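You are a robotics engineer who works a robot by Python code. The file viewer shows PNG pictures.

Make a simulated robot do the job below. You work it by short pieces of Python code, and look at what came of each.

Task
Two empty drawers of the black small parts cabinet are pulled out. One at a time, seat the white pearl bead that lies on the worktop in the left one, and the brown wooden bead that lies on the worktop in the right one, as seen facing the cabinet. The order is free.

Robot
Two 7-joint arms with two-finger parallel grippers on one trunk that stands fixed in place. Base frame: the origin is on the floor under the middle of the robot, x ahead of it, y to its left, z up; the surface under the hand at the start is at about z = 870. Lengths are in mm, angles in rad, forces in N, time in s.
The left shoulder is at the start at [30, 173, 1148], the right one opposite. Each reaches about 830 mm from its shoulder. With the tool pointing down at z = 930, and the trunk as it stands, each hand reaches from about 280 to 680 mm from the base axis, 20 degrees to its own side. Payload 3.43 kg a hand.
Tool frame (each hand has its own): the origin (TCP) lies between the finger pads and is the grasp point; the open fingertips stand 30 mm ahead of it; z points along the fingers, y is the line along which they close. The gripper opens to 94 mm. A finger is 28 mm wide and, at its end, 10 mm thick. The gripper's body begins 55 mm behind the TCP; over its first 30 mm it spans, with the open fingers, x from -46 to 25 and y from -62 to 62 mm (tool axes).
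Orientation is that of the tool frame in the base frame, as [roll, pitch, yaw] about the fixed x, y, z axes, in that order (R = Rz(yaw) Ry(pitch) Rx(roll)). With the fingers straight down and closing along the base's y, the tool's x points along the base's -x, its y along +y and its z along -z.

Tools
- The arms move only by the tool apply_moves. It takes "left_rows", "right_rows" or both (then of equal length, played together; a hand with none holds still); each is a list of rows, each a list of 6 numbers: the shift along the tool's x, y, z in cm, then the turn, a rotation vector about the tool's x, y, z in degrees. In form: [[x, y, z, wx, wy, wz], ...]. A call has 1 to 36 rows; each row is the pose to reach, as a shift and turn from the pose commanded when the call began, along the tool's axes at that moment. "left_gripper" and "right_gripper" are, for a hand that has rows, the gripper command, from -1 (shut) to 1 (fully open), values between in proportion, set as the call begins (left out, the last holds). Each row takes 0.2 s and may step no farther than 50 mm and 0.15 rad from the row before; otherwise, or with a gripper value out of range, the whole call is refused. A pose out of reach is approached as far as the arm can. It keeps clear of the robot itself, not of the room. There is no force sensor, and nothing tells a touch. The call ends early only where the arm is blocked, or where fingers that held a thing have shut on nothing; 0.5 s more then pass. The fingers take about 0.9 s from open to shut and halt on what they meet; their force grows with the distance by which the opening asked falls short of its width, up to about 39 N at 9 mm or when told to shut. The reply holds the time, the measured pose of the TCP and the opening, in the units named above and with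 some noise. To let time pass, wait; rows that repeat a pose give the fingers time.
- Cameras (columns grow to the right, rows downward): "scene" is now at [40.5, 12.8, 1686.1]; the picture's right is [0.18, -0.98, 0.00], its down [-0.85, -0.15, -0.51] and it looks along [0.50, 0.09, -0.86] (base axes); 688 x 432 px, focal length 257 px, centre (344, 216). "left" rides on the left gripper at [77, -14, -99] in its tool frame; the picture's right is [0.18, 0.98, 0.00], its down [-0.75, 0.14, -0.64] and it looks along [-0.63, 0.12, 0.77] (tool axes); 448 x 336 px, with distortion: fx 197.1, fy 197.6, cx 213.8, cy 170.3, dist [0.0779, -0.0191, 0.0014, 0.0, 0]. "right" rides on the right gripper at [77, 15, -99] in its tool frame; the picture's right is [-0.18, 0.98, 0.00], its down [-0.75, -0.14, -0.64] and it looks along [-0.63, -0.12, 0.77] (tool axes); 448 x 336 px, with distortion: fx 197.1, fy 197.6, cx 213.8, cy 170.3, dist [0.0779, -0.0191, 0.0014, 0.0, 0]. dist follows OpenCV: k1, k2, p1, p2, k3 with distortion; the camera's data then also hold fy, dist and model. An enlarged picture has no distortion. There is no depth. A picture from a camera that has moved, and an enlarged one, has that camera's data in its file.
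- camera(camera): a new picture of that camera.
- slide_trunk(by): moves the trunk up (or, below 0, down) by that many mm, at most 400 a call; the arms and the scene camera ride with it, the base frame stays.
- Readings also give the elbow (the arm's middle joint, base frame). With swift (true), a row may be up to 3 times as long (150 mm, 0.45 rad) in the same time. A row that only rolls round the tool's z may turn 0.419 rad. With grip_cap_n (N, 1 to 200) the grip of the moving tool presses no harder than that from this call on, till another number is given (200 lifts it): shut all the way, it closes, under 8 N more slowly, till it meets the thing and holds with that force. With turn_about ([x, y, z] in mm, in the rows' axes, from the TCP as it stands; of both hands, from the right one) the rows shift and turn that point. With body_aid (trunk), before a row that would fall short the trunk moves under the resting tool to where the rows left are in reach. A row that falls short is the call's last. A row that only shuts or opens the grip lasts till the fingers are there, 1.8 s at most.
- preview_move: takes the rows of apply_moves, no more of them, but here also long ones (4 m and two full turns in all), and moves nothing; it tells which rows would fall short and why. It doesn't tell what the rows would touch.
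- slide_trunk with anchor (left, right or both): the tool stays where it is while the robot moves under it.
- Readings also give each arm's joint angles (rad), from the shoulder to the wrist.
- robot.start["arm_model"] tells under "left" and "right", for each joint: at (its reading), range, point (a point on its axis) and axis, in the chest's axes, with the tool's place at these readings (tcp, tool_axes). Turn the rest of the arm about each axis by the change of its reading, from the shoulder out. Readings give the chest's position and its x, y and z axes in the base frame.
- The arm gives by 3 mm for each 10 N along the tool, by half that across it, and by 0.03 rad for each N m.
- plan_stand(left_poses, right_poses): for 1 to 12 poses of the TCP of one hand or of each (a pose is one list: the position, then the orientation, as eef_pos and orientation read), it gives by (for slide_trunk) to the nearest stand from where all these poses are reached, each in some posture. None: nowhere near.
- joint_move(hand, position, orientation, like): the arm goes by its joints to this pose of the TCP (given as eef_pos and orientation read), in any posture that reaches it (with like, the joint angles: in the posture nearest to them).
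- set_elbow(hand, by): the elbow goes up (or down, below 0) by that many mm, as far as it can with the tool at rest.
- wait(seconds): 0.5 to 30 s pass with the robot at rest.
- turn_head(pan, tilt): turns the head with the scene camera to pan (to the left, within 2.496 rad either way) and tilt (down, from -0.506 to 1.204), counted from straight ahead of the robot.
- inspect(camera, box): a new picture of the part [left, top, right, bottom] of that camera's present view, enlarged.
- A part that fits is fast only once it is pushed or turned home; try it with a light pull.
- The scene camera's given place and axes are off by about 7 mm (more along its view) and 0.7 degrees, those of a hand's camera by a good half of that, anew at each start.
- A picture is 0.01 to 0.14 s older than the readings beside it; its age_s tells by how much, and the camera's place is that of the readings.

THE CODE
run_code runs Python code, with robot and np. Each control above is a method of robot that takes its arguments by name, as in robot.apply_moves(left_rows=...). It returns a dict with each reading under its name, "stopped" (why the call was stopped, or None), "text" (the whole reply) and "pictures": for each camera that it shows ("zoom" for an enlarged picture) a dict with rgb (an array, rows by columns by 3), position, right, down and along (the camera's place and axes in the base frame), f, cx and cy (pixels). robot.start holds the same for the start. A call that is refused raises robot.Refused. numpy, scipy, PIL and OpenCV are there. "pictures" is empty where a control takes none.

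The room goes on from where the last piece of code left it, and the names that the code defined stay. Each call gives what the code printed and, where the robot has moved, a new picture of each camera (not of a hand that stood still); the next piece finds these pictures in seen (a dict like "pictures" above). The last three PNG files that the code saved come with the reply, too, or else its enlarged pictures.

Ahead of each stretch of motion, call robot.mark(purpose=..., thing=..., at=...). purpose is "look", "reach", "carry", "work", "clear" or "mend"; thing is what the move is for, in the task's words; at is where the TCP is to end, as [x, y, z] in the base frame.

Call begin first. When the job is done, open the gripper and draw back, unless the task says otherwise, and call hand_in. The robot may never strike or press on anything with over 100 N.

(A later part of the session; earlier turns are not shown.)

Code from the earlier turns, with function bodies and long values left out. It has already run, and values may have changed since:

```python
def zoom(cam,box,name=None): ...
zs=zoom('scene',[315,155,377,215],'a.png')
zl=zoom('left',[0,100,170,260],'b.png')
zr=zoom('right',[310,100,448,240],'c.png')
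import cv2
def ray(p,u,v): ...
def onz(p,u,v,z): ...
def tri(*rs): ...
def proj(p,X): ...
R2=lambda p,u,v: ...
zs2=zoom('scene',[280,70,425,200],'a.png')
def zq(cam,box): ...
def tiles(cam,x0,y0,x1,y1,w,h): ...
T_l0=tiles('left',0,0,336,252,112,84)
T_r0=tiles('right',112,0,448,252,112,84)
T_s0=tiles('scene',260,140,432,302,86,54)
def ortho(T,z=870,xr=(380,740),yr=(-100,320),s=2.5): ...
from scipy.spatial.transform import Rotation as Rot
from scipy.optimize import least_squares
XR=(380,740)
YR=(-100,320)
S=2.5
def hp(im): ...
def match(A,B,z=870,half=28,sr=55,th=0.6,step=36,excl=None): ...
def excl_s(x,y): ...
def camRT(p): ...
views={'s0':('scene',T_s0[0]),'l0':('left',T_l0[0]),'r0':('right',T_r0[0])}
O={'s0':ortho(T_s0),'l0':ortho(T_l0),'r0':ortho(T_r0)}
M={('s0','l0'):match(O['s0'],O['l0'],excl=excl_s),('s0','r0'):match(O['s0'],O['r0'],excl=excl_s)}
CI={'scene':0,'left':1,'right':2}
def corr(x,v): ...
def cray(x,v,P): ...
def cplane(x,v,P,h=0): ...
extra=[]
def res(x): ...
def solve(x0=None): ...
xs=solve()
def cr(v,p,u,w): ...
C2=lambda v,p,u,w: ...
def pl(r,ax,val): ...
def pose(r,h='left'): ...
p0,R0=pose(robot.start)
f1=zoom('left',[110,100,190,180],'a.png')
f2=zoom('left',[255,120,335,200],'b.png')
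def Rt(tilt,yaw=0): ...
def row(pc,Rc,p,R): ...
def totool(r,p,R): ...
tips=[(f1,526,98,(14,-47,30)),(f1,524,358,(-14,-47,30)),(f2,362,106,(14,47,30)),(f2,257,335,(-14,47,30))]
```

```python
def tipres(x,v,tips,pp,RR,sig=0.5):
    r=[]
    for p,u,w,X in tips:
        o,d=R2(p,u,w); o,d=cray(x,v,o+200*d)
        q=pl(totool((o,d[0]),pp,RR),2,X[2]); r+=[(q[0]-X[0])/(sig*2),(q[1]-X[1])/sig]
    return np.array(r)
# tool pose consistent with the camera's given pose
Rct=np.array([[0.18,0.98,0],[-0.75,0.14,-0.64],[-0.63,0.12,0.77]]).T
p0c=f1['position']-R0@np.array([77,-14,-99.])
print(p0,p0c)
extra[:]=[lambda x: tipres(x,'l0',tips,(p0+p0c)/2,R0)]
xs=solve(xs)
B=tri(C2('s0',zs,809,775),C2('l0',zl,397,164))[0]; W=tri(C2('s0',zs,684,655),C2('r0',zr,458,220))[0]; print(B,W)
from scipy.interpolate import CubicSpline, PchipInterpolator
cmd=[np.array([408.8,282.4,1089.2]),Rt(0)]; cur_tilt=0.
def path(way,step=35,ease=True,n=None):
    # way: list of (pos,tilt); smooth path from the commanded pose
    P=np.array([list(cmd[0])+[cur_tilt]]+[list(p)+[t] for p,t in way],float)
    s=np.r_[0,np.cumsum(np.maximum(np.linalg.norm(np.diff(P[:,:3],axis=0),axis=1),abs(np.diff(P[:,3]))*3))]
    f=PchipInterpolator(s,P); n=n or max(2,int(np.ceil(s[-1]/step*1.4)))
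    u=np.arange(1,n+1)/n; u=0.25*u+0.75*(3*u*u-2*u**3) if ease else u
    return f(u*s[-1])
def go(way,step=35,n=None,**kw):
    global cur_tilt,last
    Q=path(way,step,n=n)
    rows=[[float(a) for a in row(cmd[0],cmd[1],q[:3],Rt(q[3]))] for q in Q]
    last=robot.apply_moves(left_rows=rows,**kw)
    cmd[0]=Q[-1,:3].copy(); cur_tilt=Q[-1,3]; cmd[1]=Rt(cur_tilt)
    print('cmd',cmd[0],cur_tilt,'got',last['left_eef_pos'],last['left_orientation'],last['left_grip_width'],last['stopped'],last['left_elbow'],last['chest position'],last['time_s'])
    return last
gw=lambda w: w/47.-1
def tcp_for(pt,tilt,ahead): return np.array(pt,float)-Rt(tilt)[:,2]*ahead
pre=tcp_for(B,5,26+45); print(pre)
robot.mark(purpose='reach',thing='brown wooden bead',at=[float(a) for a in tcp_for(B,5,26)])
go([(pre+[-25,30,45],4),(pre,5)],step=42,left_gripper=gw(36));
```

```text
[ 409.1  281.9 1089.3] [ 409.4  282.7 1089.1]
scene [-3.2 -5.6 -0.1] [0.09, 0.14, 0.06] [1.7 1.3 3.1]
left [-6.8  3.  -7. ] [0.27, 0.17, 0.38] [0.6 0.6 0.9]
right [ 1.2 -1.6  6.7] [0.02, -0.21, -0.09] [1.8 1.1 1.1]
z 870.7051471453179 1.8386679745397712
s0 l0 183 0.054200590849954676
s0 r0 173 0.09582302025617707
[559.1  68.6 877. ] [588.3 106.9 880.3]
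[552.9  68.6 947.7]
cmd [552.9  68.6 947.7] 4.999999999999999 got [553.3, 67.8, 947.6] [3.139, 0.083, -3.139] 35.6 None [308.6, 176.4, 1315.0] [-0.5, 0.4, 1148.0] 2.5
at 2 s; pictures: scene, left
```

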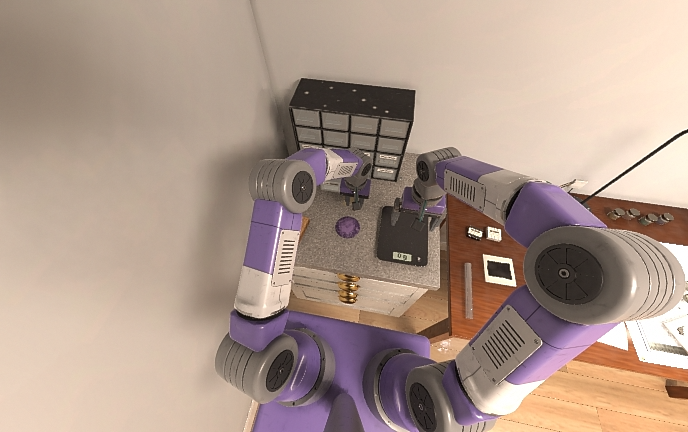

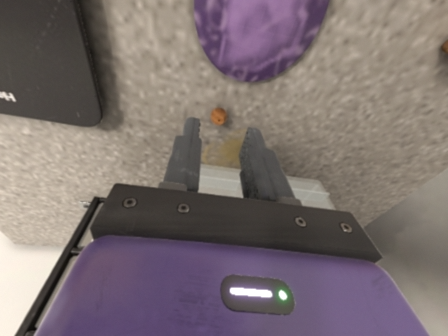

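```python
T_l1=tiles('left',0,0,448,252,112,84)
views['l1']=('left',T_l1[0]); O['l1']=ortho(T_l1)
M[('s0','l1')]=match(O['s0'],O['l1'],excl=excl_s,step=24)
M[('l0','l1')]=match(O['l0'],O['l1'],excl=lambda x,y:excl_s(x-8,y-10),step=24)
xs=solve(xs)
g1=zoom('left',[175,90,275,165],'a.png')
g2=zoom('right',[260,60,448,260],'b.png')
g3=zoom('scene',[310,140,400,230],'c.png')
```

```text
scene [-2.2 -5.1 -1.5] [0.12, 0.11, 0.05] [1.2 0.9 1.6]
left [-6.7  2.8 -7.3] [0.27, 0.28, 0.4] [0.5 0.5 0.9]
right [ 0.3 -1.6  7.1] [-0.0, -0.19, -0.09] [0.9 0.9 1. ]
z 869.6489988665385 0.9642922489360352
s0 l0 183 0.05956914268893716
s0 r0 173 0.0991500269940713
s0 l1 368 0.11793752520615217
l0 l1 267 0.1111292435723938
4.50 times; it has an f, cx and cy of its own {'position': array([ 468.2,   53.7, 1041.5]), 'right': array([-0.2,  1. , -0. ]), 'down': array([0.7, 0.1, 0.7]), 'along': array([ 0.7,  0.1, -0.7]), 'f': 886.6, 'cx': 174.3, 'cy': 356.4, 'age_s': 0.053} (333, 448, 3)
1.70 times; it has an f, cx and cy of its own {'position': array([ 338.2,  -96.3, 1200. ]), 'right': array([0.2, 1. , 0. ]), 'down': array([ 0.8, -0.1,  0.6]), 'along': array([ 0.6, -0.1, -0.8]), 'f': 335.9, 'cx': 73.1, 'cy': 183.3, 'age_s': 0.035} (333, 448, 3)
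4.80 times; it has an f, cx and cy of its own {'position': array([  40.4,   13. , 1686.2]), 'right': array([ 0.2, -1. ,  0. ]), 'down': array([-0.8, -0.2, -0.5]), 'along': array([ 0.5,  0.1, -0.9]), 'f': 1233.0, 'cx': 291.2, 'cy': 364.8, 'age_s': 0.041} (432, 688, 3)
at 2 s; pictures: a.png, b.png, c.png
```

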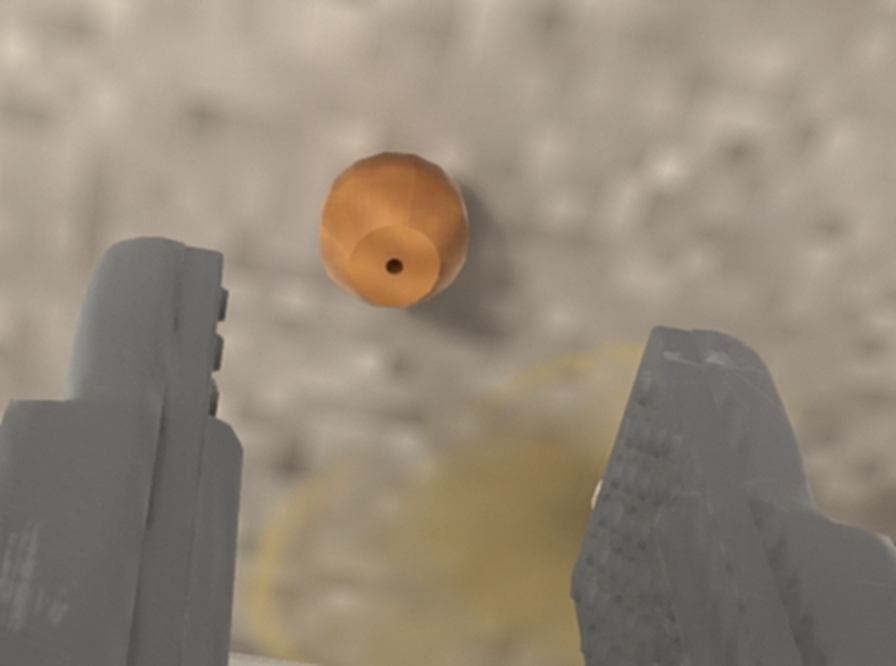

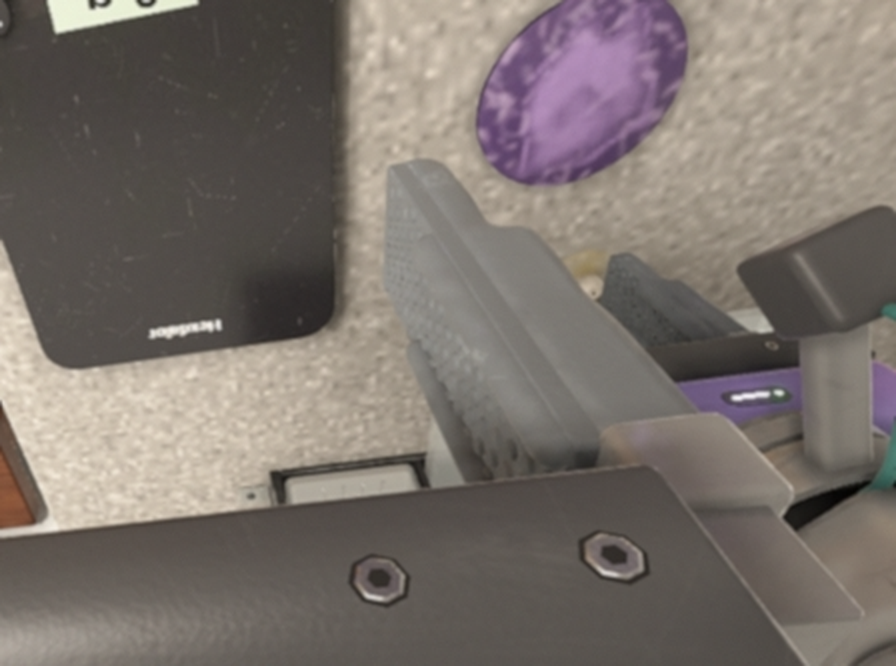

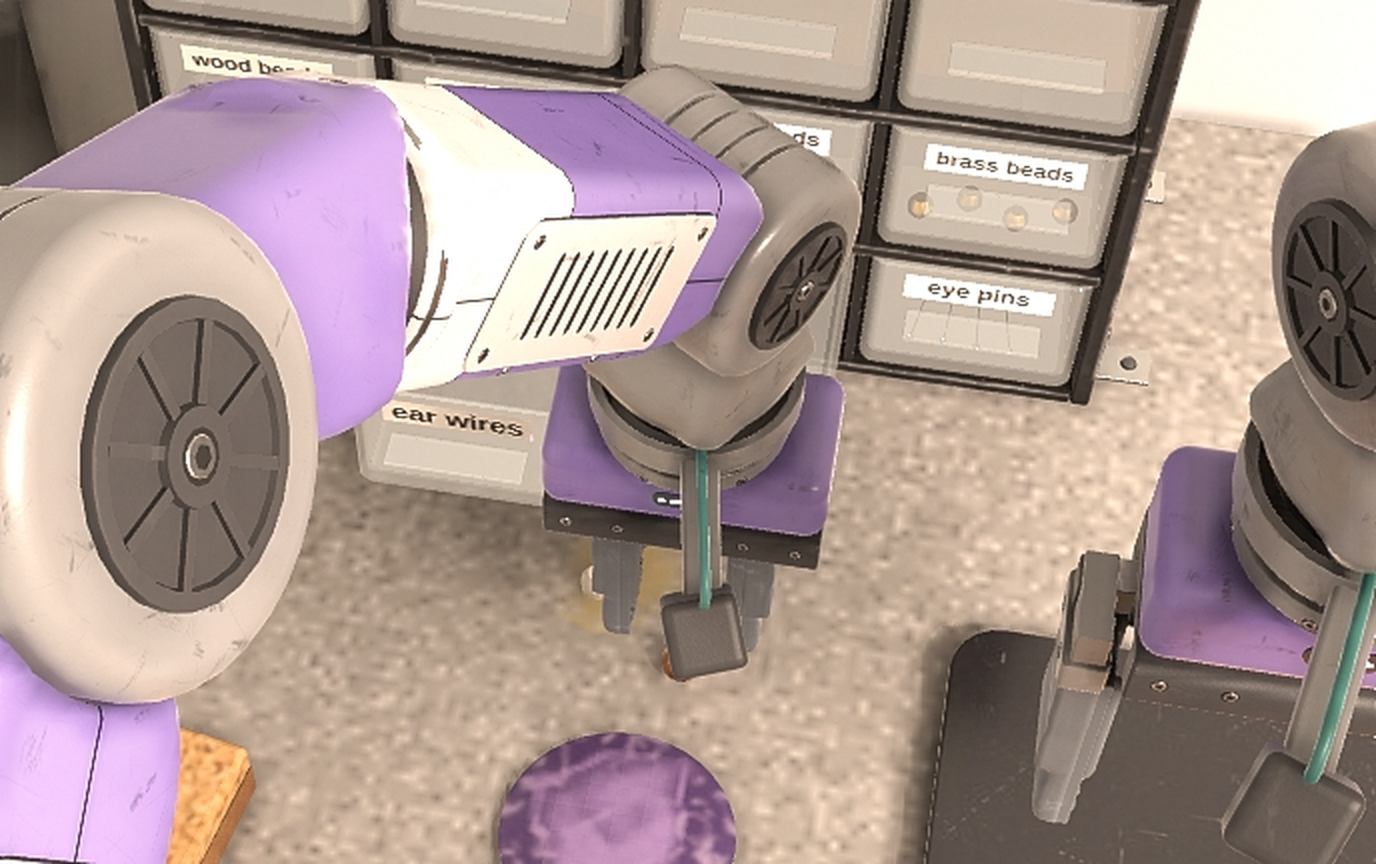

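```python
ZT=xs[18]
print('B c',tri(C2('s0',zs,809,775),C2('l0',zl,397,164),C2('l1',g1,394,229)))
print('B hole',tri(C2('s0',zs,810,761),C2('l0',zl,389,173),C2('l1',g1,394,266)))
print('B onplane',pl(C2('l1',g1,394,229),2,ZT+7.5), 'dia',74/g1['f']*np.linalg.norm(B-corr(xs,'l1')[1])*0.96)
print('W',tri(C2('s0',zs,684,643),C2('r0',zr,464,227)),pl(C2('s0',zs,684,656),2,ZT+6.5))
for n,(u,v) in dict(Lfl=(312,356),Lfr=(641,404),Lbl=(392,75),Lbr=(712,118),Rfl=(680,411),Rfr=(1012,459),Rbl=(742,123),Rbr=(1064,166)).items():
    print(n,pl(C2('s0',zs,u,v),2,937))
print('top',tri(C2('s0',zs,1012,459),C2('l0',zl,265,357)),tri(C2('s0',zs,312,356),C2('r0',zr,836,350)))
# floor's back corners and front bottom edge
for z in(874,876,878,880): print(z,[pl(C2('s0',zs,u,v),2,z) for u,v in((450,100),(778,146),(480,526),(840,577))])
p1,R1=pose(last)
for u,v in((222,252),(654,326),(571,590)): print(pl(totool(C2('l1',g1,u,v),p1,R1),2,30))
g4=zoom('left',[270,160,350,220],'a.png')
```

```text
B c (array([559.6,  68.5, 876.4]), [0.4, 0.2, 0.2])
B hole (array([559.7,  68.4, 883.4]), [0.2, 0.1, 0.2])
B onplane [559.   68.6 877.1] dia 15.753881126566537
W (array([589.8, 106.8, 883.6]), [0.4, 0.4]) [591.2 106.9 876.1]
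Lfl [625.4 211.2 937. ]
Lfr [625.2 124.5 937. ]
Lbl [724.3 211.7 937. ]
Lbr [724.6 123.2 937. ]
Rfl [624.8 114.3 937. ]
Rfr [624.8  28.5 937. ]
Rbl [724.3 115.  937. ]
Rbr [724.7  27.5 937. ]
top (array([626.3,  28.7, 935.8]), [0.5, 0.5]) (array([624.5, 210.9, 938. ]), [0.1, 0.1])
874 [array([774.7, 209.2, 874. ]), array([774.3, 111.5, 874. ]), array([624.8, 169.3, 874. ]), array([625.5,  70.1, 874. ])]
876 [array([772.9, 208.7, 876. ]), array([772.5, 111.2, 876. ]), array([623.4, 168.9, 876. ]), array([624.1,  70. , 876. ])]
878 [array([771.1, 208.3, 878. ]), array([770.8, 111. , 878. ]), array([622. , 168.5, 878. ]), array([622.7,  69.9, 878. ])]
880 [array([769.3, 207.8, 880. ]), array([769. , 110.8, 880. ]), array([620.5, 168.1, 880. ]), array([621.3,  69.7, 880. ])]
[ 13.4 -17.9  30. ]
[13.3 19.5 30. ]
[-14.9  19.7  30. ]
5.62 times; it has an f, cx and cy of its own {'position': array([ 468.2,   53.7, 1041.5]), 'right': array([-0.2,  1. , -0. ]), 'down': array([0.7, 0.1, 0.7]), 'along': array([ 0.7,  0.1, -0.7]), 'f': 1107.6, 'cx': -303.1, 'cy': 57.3, 'age_s': 0.053} (333, 448, 3)
at 2 s; pictures: a.png
```

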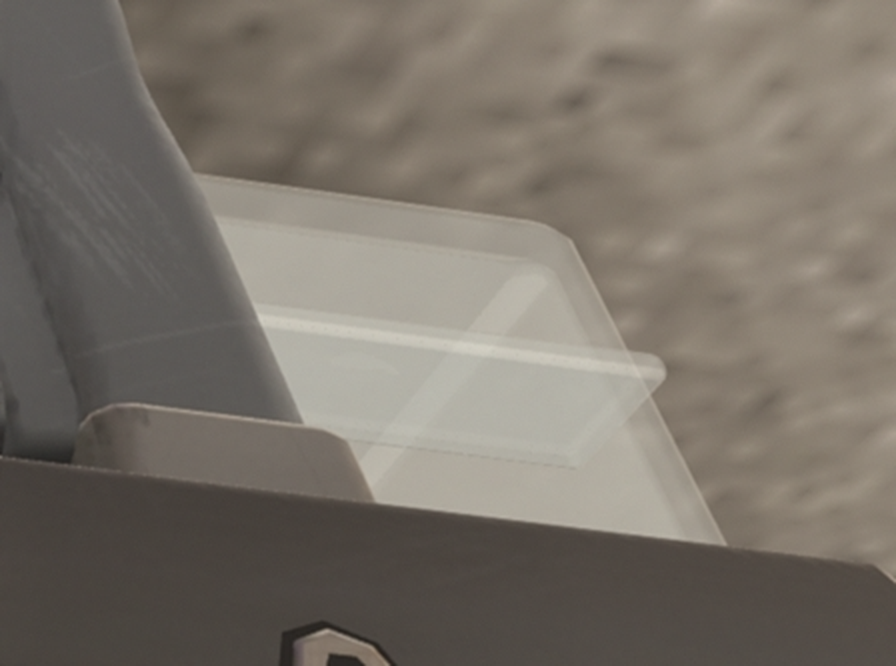

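```python
print('handle outer',tri(C2('s0',zs,361,479),C2('l1',g4,664,368),C2('r0',zr,760,275)))
print('handle root',tri(C2('s0',zs,374,434),C2('l1',g4,575,463)))
print('front bottom',pl(C2('l1',g4,400,202),0,623.5),'inner floor',pl(C2('l1',g4,400,241),0,626))
G=tcp_for([559.5,68.3,ZT+3.2],3,30); print(G)
robot.mark(purpose='reach',thing='brown wooden bead',at=[float(a) for a in G])
go([(G,3)],n=5)
h1=zoom('left',[175,100,275,175],'a.png')
```

```text
handle outer (array([605.3, 195.2, 914.7]), [0.2, 0.2, 0.3])
handle root (array([620.1, 195. , 914.8]), [0.1, 0.1])
front bottom [623.5 191.2 876.7] inner floor [626.  191.2 880.4]
[557.9  68.3 902.8]
cmd [557.9  68.3 902.8] 3.0 got [557.4, 69.1, 902.1] [-3.14, 0.052, -3.137] 35.6 None [323.6, 169.4, 1279.7] [-0.4, 0.4, 1148.0] 3.9
4.48 times; it has an f, cx and cy of its own {'position': array([474.5,  55.8, 998.1]), 'right': array([-0.2,  1. , -0. ]), 'down': array([0.7, 0.1, 0.7]), 'along': array([ 0.7,  0.1, -0.7]), 'f': 883.7, 'cx': 174.5, 'cy': 311.6, 'age_s': 0.053} (333, 448, 3)
at 4 s; pictures: scene, left, a.png
```

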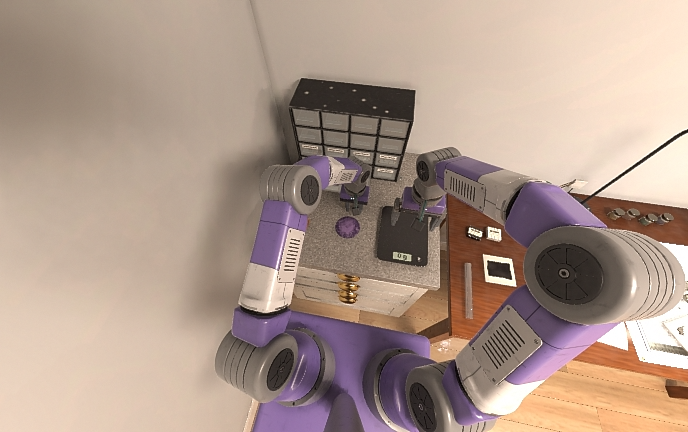

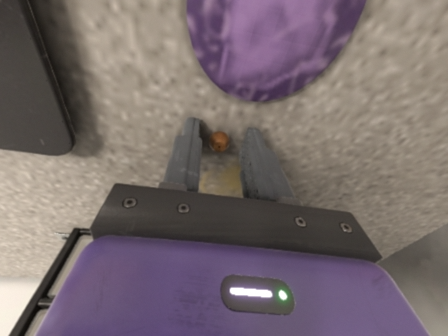

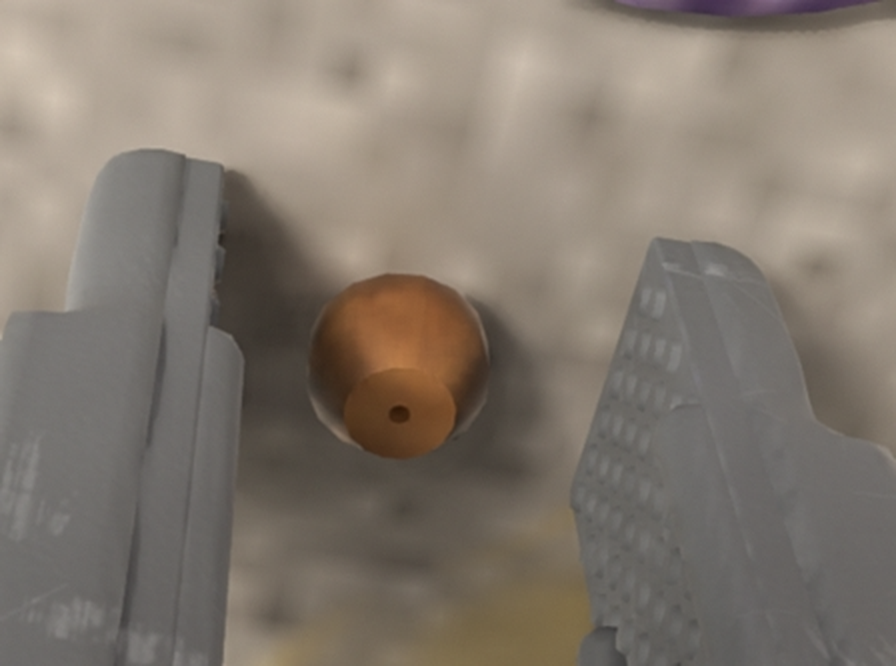

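```python
p2,R2_=pose(last)
views['l2']=('left',h1); xs=np.r_[xs,np.zeros(6)]
print(tri(C2('s0',zs,810,761),C2('l1',g1,394,266),C2('l2',h1,399,413)))
last=robot.apply_moves(left_rows=[[0]*6],left_gripper=-1,grip_cap_n=10)
print(last['left_eef_pos'],last['left_grip_width'],last['stopped'])
h2=zoom('left',[175,100,275,175],'a.png')
```

```text
(array([560.4,  68.8, 882. ]), [0.6, 0.3, 0.7])
[557.3, 69.0, 902.0] 14.9 None
4.48 times; it has an f, cx and cy of its own {'position': array([474.4,  55.8, 997.9]), 'right': array([-0.2,  1. , -0. ]), 'down': array([0.7, 0.1, 0.7]), 'along': array([ 0.7,  0.1, -0.7]), 'f': 883.7, 'cx': 174.5, 'cy': 311.6, 'age_s': 0.036} (333, 448, 3)
at 6 s; pictures: scene, left, a.png
```

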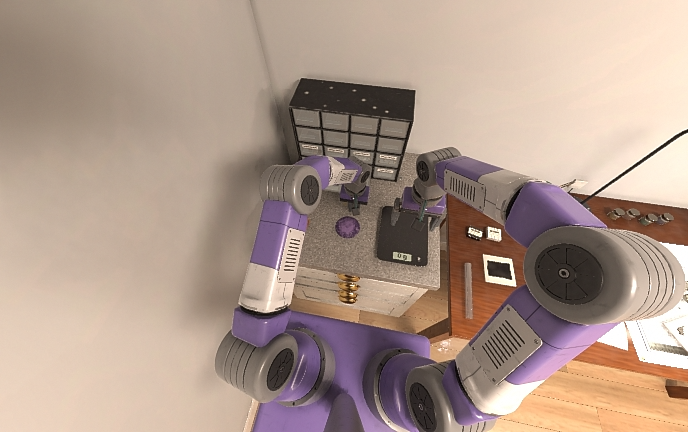

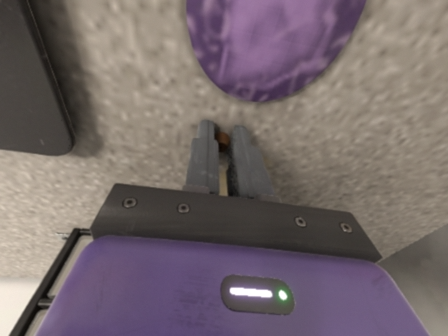

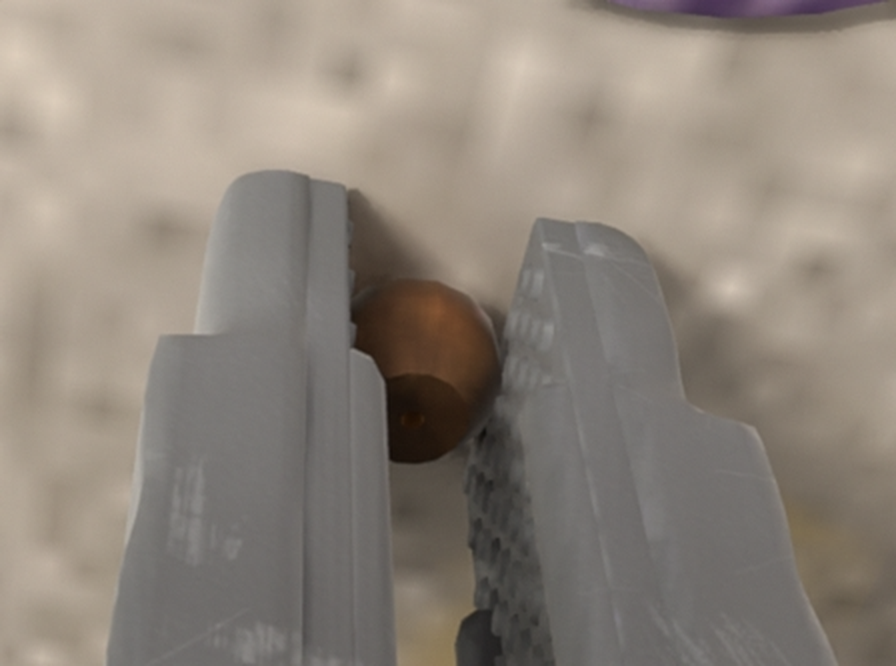

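```python
TP=lambda x,y,z,t:(tcp_for([x,y,z],t,30),t)
way=[TP(561,68.5,915,4),TP(585,69.5,950,7),TP(620,70.5,960,9),TP(646,71,952,10),TP(653,71.3,930,10),TP(659,71.3,898,10)]
for q in path(way,n=13): print(q[:3]+Rt(q[3])[:,2]*30,round(q[3],1))
robot.mark(purpose='carry',thing='brown wooden bead',at=[float(a) for a in TP(662,71.3,883,10)[0]])
go(way,n=13)
k1=zoom('left',[100,50,360,230],'a.png')
k2=zoom('scene',[310,120,400,210],'b.png')
k3=zoom('right',[300,130,448,300],'c.png')
```

```text
[559.5  68.3 879.7] 3.0
[559.8  68.3 891.1] 3.2
[560.4  68.4 905.5] 3.6
[562.6  68.6 922.1] 4.4
[574.1  69.1 940.7] 5.9
[590.3  69.7 952.7] 7.4
[612.1  70.3 959.3] 8.6
[634.6  70.8 957.6] 9.6
[648.4  71.1 947.8] 10.0
[653.1  71.3 929.5] 10.0
[656.3  71.3 915.2] 10.0
[658.2  71.3 904.4] 10.0
[659.   71.3 898. ] 10.0
cmd [653.8  71.3 927.5] 10.0 got [654.4, 72.7, 926.0] [3.142, 0.174, -3.14] 14.9 None [347.8, 152.0, 1223.4] [-0.3, 0.3, 1148.0] 8.8
1.78 times; it has an f, cx and cy of its own {'position': array([ 560.7,   57.6, 1013.3]), 'right': array([-0.2,  1. , -0. ]), 'down': array([0.6, 0.1, 0.8]), 'along': array([ 0.8,  0.1, -0.6]), 'f': 350.0, 'cx': 197.3, 'cy': 218.0, 'age_s': 0.029} (333, 448, 3)
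4.80 times; it has an f, cx and cy of its own {'position': array([  40.7,   12.8, 1686.1]), 'right': array([ 0.2, -1. ,  0. ]), 'down': array([-0.8, -0.2, -0.5]), 'along': array([ 0.5,  0.1, -0.9]), 'f': 1233.0, 'cx': 291.2, 'cy': 460.8, 'age_s': 0.05} (432, 688, 3)
2.03 times; it has an f, cx and cy of its own {'position': array([ 338.4,  -96.4, 1199.9]), 'right': array([0.2, 1. , 0. ]), 'down': array([ 0.8, -0.1,  0.6]), 'along': array([ 0.6, -0.1, -0.8]), 'f': 400.6, 'cx': 0.9, 'cy': 80.4, 'age_s': 0.044} (333, 448, 3)
at 9 s; pictures: scene, left, a.png, b.png, c.png
```

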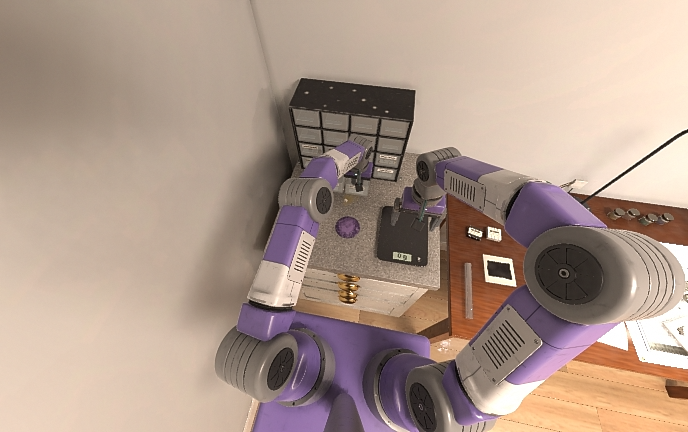

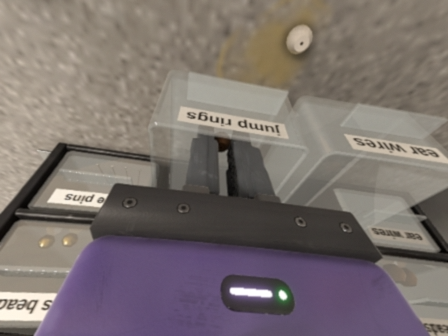

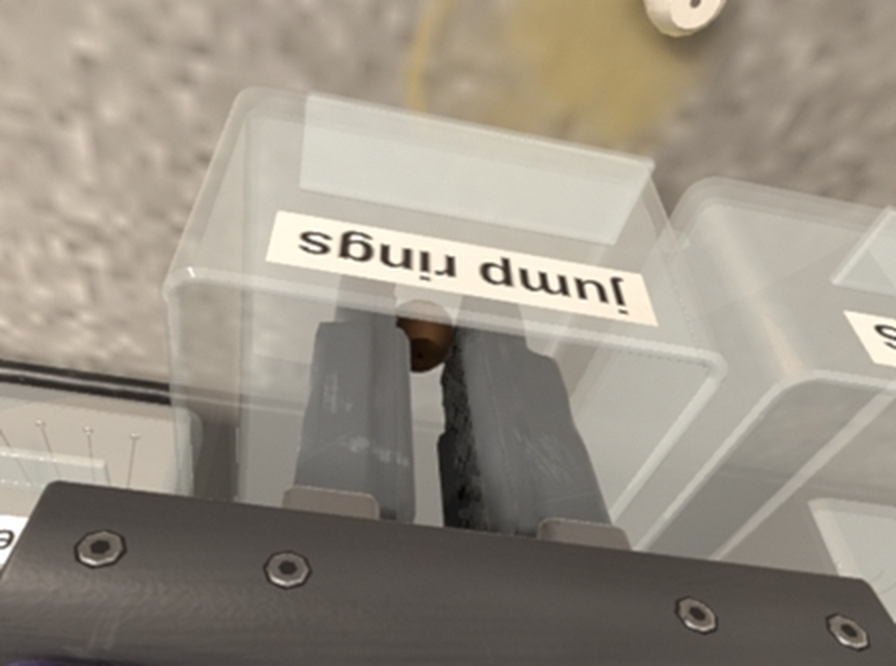

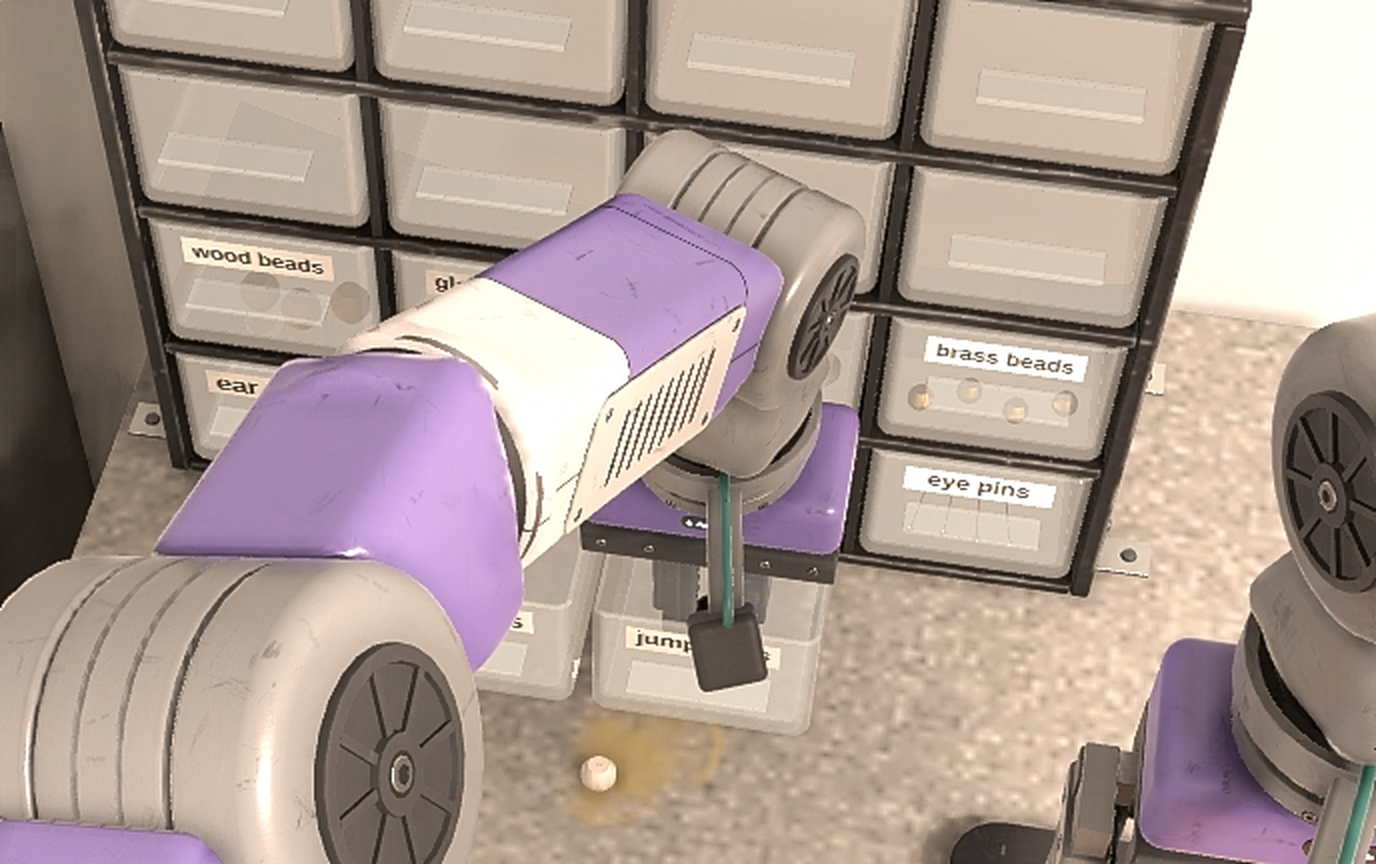

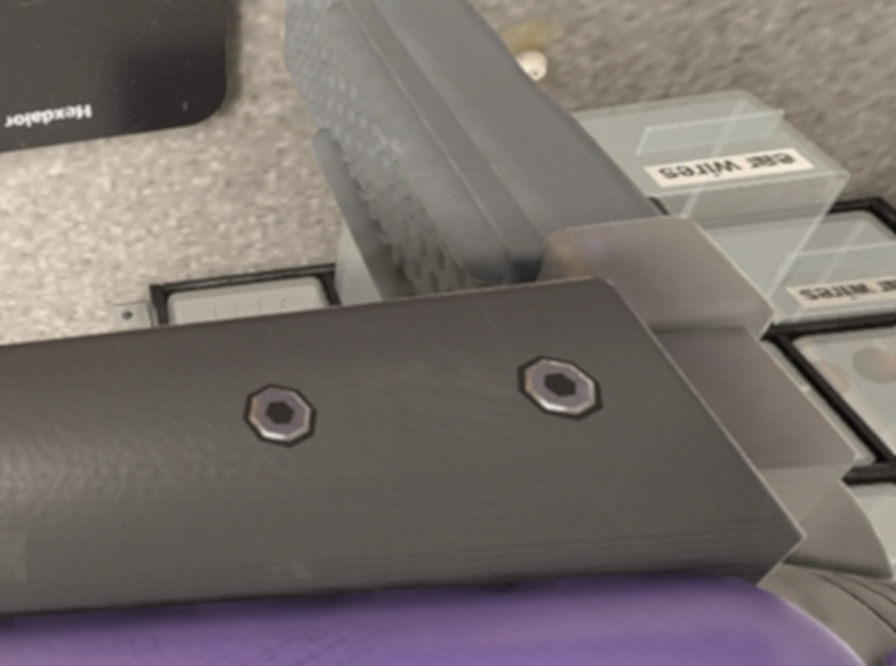

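```python
T_l3=tiles('left',0,0,448,168,112,84)
views['l3']=('left',T_l3[0]); O['l3']=ortho(T_l3)
M[('s0','l3')]=match(O['s0'],O['l3'],excl=excl_s,step=20)
xs=solve(xs)
m1=zoom('left',[260,10,360,85],'a.png')
m2=zoom('left',[140,60,220,135],'b.png')
m3=zoom('left',[270,80,370,165],'c.png')
```

```text
scene [-2.3 -5.1 -1.9] [0.12, 0.12, 0.06] [1.1 0.9 1.4]
left [-6.5  2.5 -7.5] [0.28, 0.29, 0.43] [0.5 0.5 0.9]
right [ 0.2 -1.6  6.8] [-0.0, -0.21, -0.08] [0.8 0.8 1. ]
z 869.734967317768 0.8634140186841882
s0 l0 183 0.06042365188867287
s0 r0 173 0.09885278684280624
s0 l1 368 0.11898723388291169
l0 l1 267 0.11166555509665173
s0 l3 246 0.2251526921228921
4.62 times; it has an f, cx and cy of its own {'position': array([ 560.7,   57.6, 1013.3]), 'right': array([-0.2,  1. , -0. ]), 'down': array([0.6, 0.1, 0.8]), 'along': array([ 0.8,  0.1, -0.6]), 'f': 910.7, 'cx': -202.5, 'cy': 710.5, 'age_s': 0.029} (333, 448, 3)
4.55 times; it has an f, cx and cy of its own {'position': array([ 560.7,   57.6, 1013.3]), 'right': array([-0.2,  1. , -0. ]), 'down': array([0.6, 0.1, 0.8]), 'along': array([ 0.8,  0.1, -0.6]), 'f': 897.0, 'cx': 375.7, 'cy': 491.0, 'age_s': 0.029} (333, 448, 3)
4.00 times; it has an f, cx and cy of its own {'position': array([ 560.7,   57.6, 1013.3]), 'right': array([-0.2,  1. , -0. ]), 'down': array([0.6, 0.1, 0.8]), 'along': array([ 0.8,  0.1, -0.6]), 'f': 788.6, 'cx': -187.1, 'cy': 353.7, 'age_s': 0.029} (333, 448, 3)
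at 9 s; pictures: a.png, b.png, c.png
```

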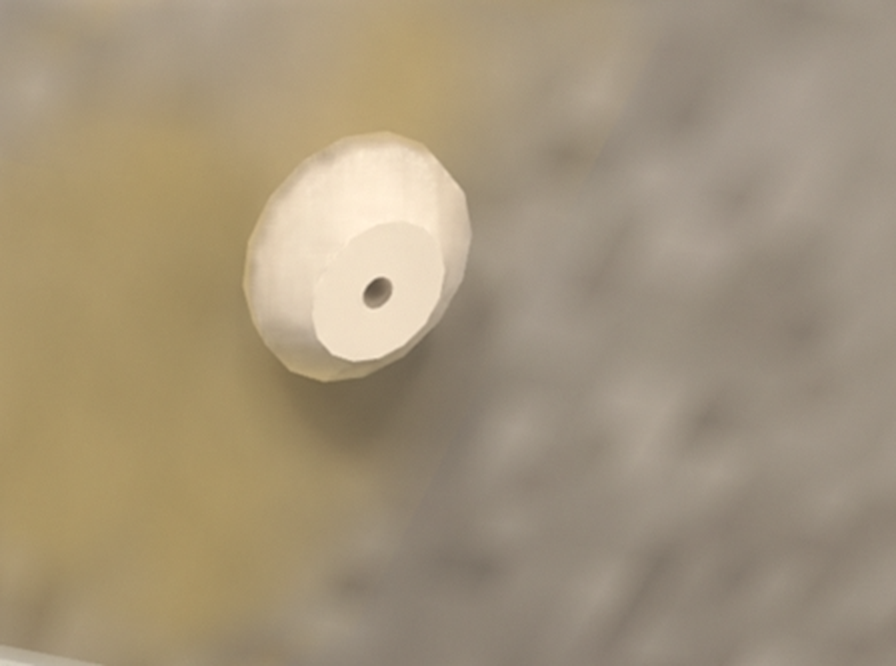

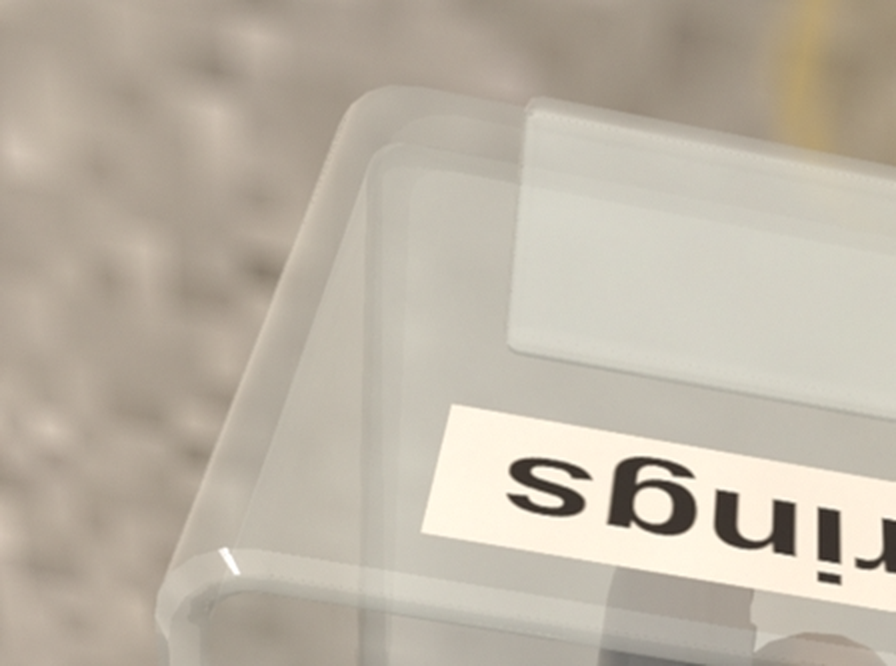

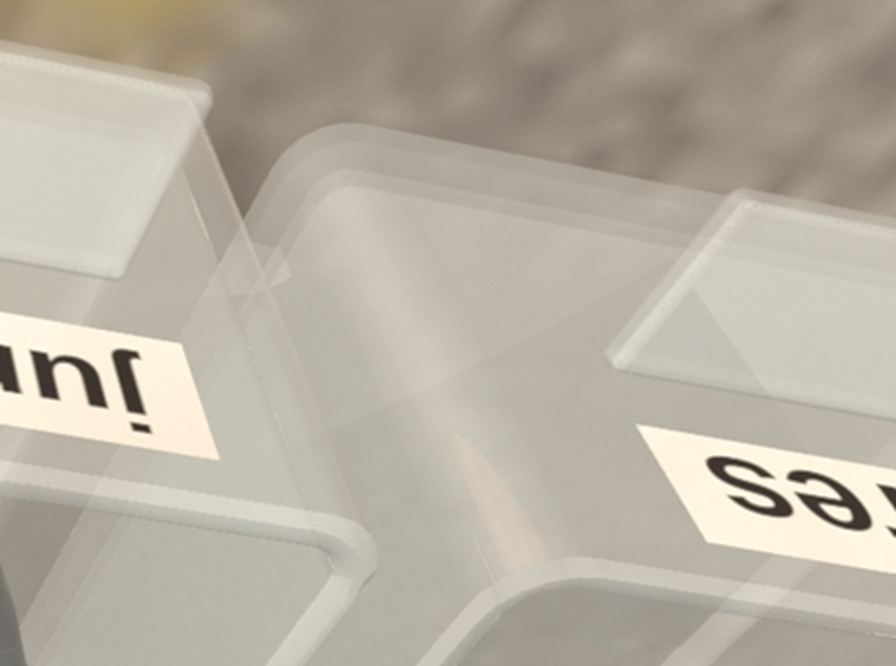

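```python
print('W hole',tri(C2('s0',zs,684,643),C2('r0',zr,464,227),C2('l3',m1,377,292)), pl(C2('l3',m1,357,256),2,ZT+6))
print('label jr',tri(C2('s0',zs,956,468),C2('l3',m2,421,533)),tri(C2('s0',zs,954,499),C2('l3',m2,451,404)))
print('label ew',tri(C2('s0',zs,586,415),C2('l3',m3,709,542)))
print('rim outer/inner',[pl(C2('l3',m2,400,v),2,938) for v in(568,588,612)])
print('rim corners',pl(C2('l3',m2,157,610),2,938),pl(C2('l3',m3,377,560),2,938))
# bottom edges: lines along y seen in two views -> intersect in the x-z plane
def xz(r1,r2):
    A=np.array([[r1[1][0],-r2[1][0]],[r1[1][2],-r2[1][2]]]); t=np.linalg.solve(A,(r2[0]-r1[0])[[0,2]]); return r1[0]+t[0]*r1[1]
print('outer bottom',xz(C2('l3',m3,550,159),C2('l1',g4,400,202)))
print('inner floor',xz(C2('l3',m3,550,206),C2('l1',g4,400,241)),xz(C2('l3',m3,550,222),C2('l1',g4,400,245)))
for v in(159,180,206,222): print([pl(C2('l3',m3,550,v),2,z)[0].round(1) for z in(876,879,882)])
```

```text
W hole (array([590.8, 107.1, 882.5]), [0.4, 0.6, 0.3]) [591.  107.3 875.6]
label jr (array([618.9,  42. , 937.5]), [0.0, 0.0]) (array([620.3,  41.7, 922.6]), [0.1, 0.1])
label ew (array([619. , 137.6, 937.5]), [0.1, 0.1])
rim outer/inner [array([621.1,  41. , 938. ]), array([622.5,  41. , 938. ]), array([624.2,  41.1, 938. ])]
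rim corners [626.8  27.4 938. ] [624.9 115.7 938. ]
outer bottom [621.6 150.1 878.8]
inner floor [624.7 151.1 881.8] [627.3 153.7 879.7]
[np.float64(622.9), np.float64(621.5), np.float64(620.2)]
[np.float64(624.9), np.float64(623.5), np.float64(622.1)]
[np.float64(627.5), np.float64(626.1), np.float64(624.6)]
[np.float64(629.2), np.float64(627.7), np.float64(626.2)]
at 9 s; pictures: none, as the robot has not moved
```

```python
go([TP(661,70.7,884.7,10)],n=3)
robot.mark(purpose='clear',thing='brown wooden bead',at=[float(a) for a in TP(648,71,955,10)[0]])
last=robot.apply_moves(left_rows=[[0]*6],left_gripper=gw(30))
print(last['left_eef_pos'],last['left_grip_width'],last['stopped'])
n1=zoom('left',[165,90,285,180],'a.png')
```

```text
cmd [655.8  70.7 914.2] 10.0 got [655.5, 70.9, 913.4] [3.142, 0.175, -3.14] 14.9 None [346.4, 148.8, 1212.6] [-0.6, 0.3, 1148.0] 9.9
[655.5, 71.0, 913.2] 29.8 None
3.74 times; it has an f, cx and cy of its own {'position': array([562.6,  56.1, 999.7]), 'right': array([-0.2,  1. , -0. ]), 'down': array([0.6, 0.1, 0.8]), 'along': array([ 0.8,  0.1, -0.6]), 'f': 737.8, 'cx': 182.9, 'cy': 296.5, 'age_s': 0.029} (333, 448, 3)
at 11 s; pictures: scene, left, a.png
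```

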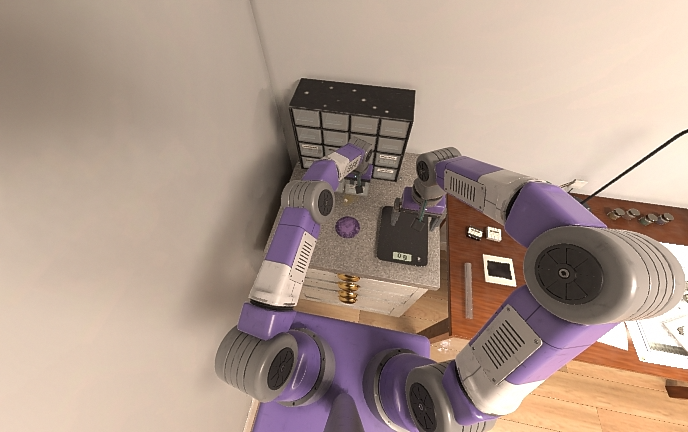

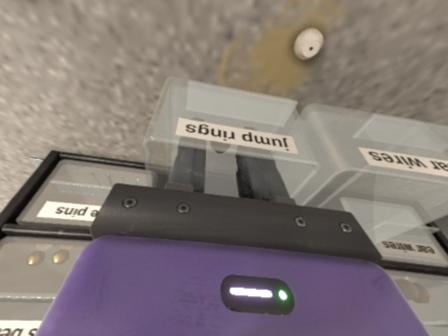

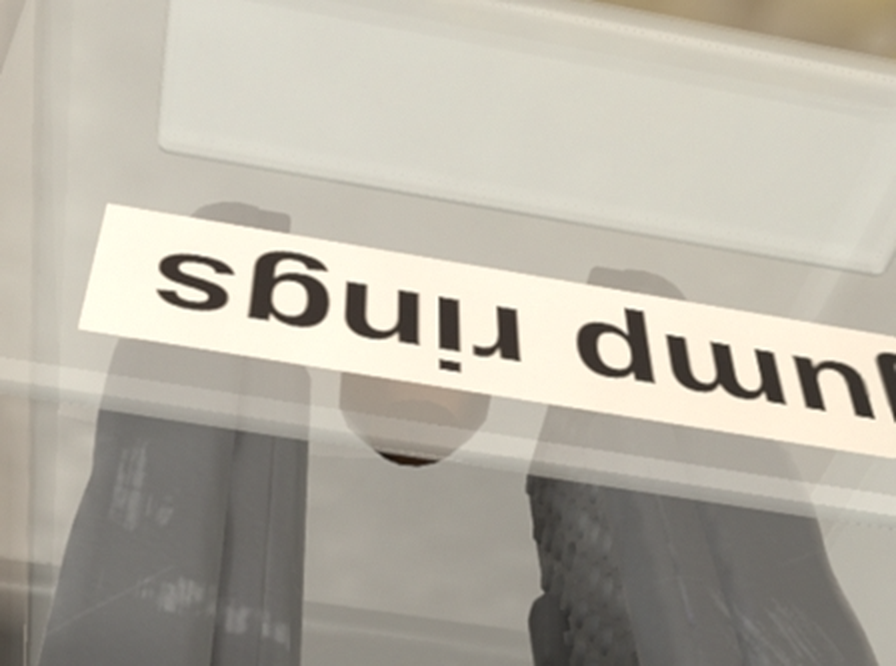

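```python
go([TP(648,71,955,10)],n=4)
robot.mark(purpose='reach',thing='white pearl bead',at=[float(a) for a in TP(587,106.7,872.9,5)[0]])
way=[TP(615,89,960,8),TP(589,102,948,6),TP(581,106.7,920,5),TP(584,106.7,895,5),TP(587,106.7,873.0,5)]
for q in path(way,n=11): print(q[:3]+Rt(q[3])[:,2]*30,round(q[3],1))
go(way,n=11)
h1=zoom('left',[165,100,285,190],'a.png')
h3=zoom('right',[310,110,420,200],'b.png')
```

```text
cmd [642.8  71.  984.5] 10.0 got [642.2, 72.1, 983.8] [3.142, 0.175, -3.138] 29.8 None [333.2, 159.9, 1266.5] [-0.5, 0.3, 1148.0] 11.8
[642.7  74.  957. ] 9.7
[633.6  79.1 959.1] 9.2
[621.5  85.6 960. ] 8.4
[606.8  93.1 958.6] 7.4
[591.3 100.8 950.5] 6.2
[583.8 105.  936.7] 5.4
[581.  106.7 918.3] 5.0
[582.9 106.7 902.4] 5.0
[584.8 106.7 888.8] 5.0
[586.2 106.7 878.7] 5.0
[587.  106.7 873. ] 5.0
cmd [584.4 106.7 902.9] 5.0 got [584.4, 106.4, 903.1] [-3.138, 0.089, -3.139] 29.8 None [331.3, 193.0, 1270.5] [-0.5, 0.3, 1147.9] 14.4
3.73 times; it has an f, cx and cy of its own {'position': array([498.7,  92.8, 995.7]), 'right': array([-0.2,  1. , -0. ]), 'down': array([0.7, 0.1, 0.7]), 'along': array([ 0.7,  0.1, -0.7]), 'f': 735.8, 'cx': 183.0, 'cy': 259.4, 'age_s': 0.028} (333, 448, 3)
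3.79 times; it has an f, cx and cy of its own {'position': array([ 338.2,  -96.4, 1200. ]), 'right': array([0.2, 1. , 0. ]), 'down': array([ 0.8, -0.1,  0.6]), 'along': array([ 0.6, -0.1, -0.8]), 'f': 746.3, 'cx': -323.2, 'cy': 222.9, 'age_s': 0.043} (333, 448, 3)
at 14 s; pictures: scene, left, a.png, b.png
```

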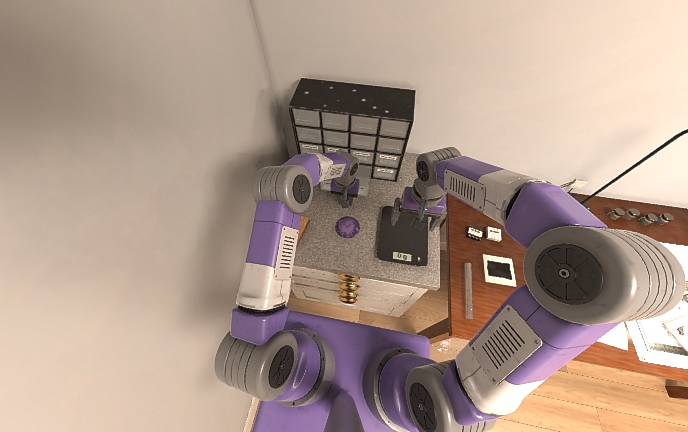

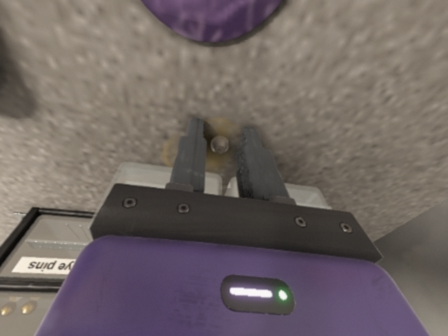

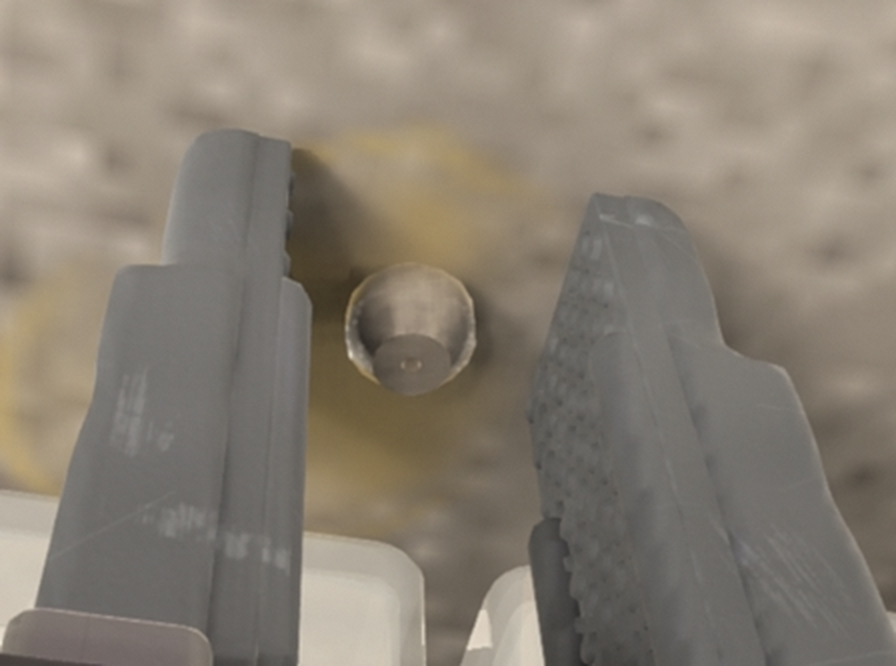

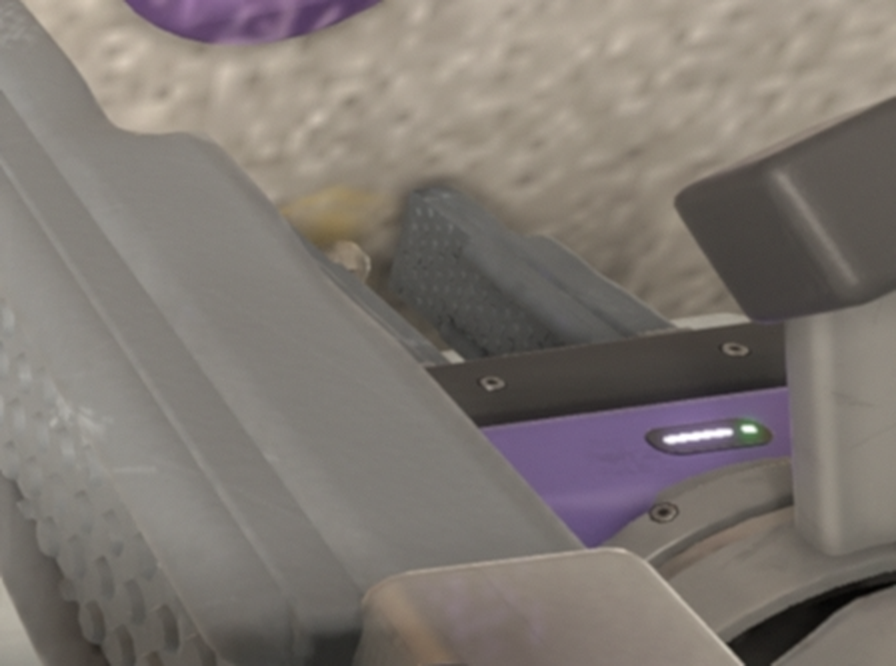

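```python
T_l4=tiles('left',0,0,448,168,112,84)
views['l4']=('left',T_l4[0]); O['l4']=ortho(T_l4)
M[('s0','l4')]=match(O['s0'],O['l4'],excl=excl_s,step=20)
xs=solve(xs)
p4,R4=pose(last)
# bead centre in the tool frame through the camera only
Rc,tc=corr(xs,'l4'); x0=xs.copy(); x0[19:]=0; Rn,tn=corr(x0,'l4')
Wc=pl(C2('l4',h1,411,328),2,xs[18]+6); print(Wc)
print('tool',R4.T@(tn+Rn@Rc.T@(Wc-tc)-p4))
print('tips',[pl(totool(C2('l4',h1,u,v),p4,R4),2,30) for u,v in((291,141),(593,193),(526,412))])
print('tip from right cam',tri(C2('l4',h1,593,193),C2('r0',h3,412,190)))
```

```text
scene [-2.2 -5.2 -2.1] [0.11, 0.12, 0.07] [1.  0.8 1.3]
left [-6.5  2.7 -7.7] [0.29, 0.29, 0.44] [0.4 0.5 0.9]
right [ 0.1 -1.6  6.8] [0.01, -0.2, -0.08] [0.8 0.8 1. ]
z 869.6204935506855 0.844016077975144
s0 l0 183 0.06086898345485261
s0 r0 173 0.10030684478531146
s0 l1 368 0.11779429524091606
l0 l1 267 0.11028489081906141
s0 l3 246 0.22581258758992845
s0 l4 316 0.16651940236887885
[591.5 107.2 875.6]
tool [-4.5  0.7 28.8]
tips [array([ 13.6, -15. ,  30. ]), array([13.4, 16.5, 30. ]), array([-14.7,  16.5,  30. ])]
tip from right cam (array([573. , 122.4, 873.1]), [0.0, 0.0])
at 14 s; pictures: 093_zoom.png, 094_zoom.png, 095_zoom.png
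```

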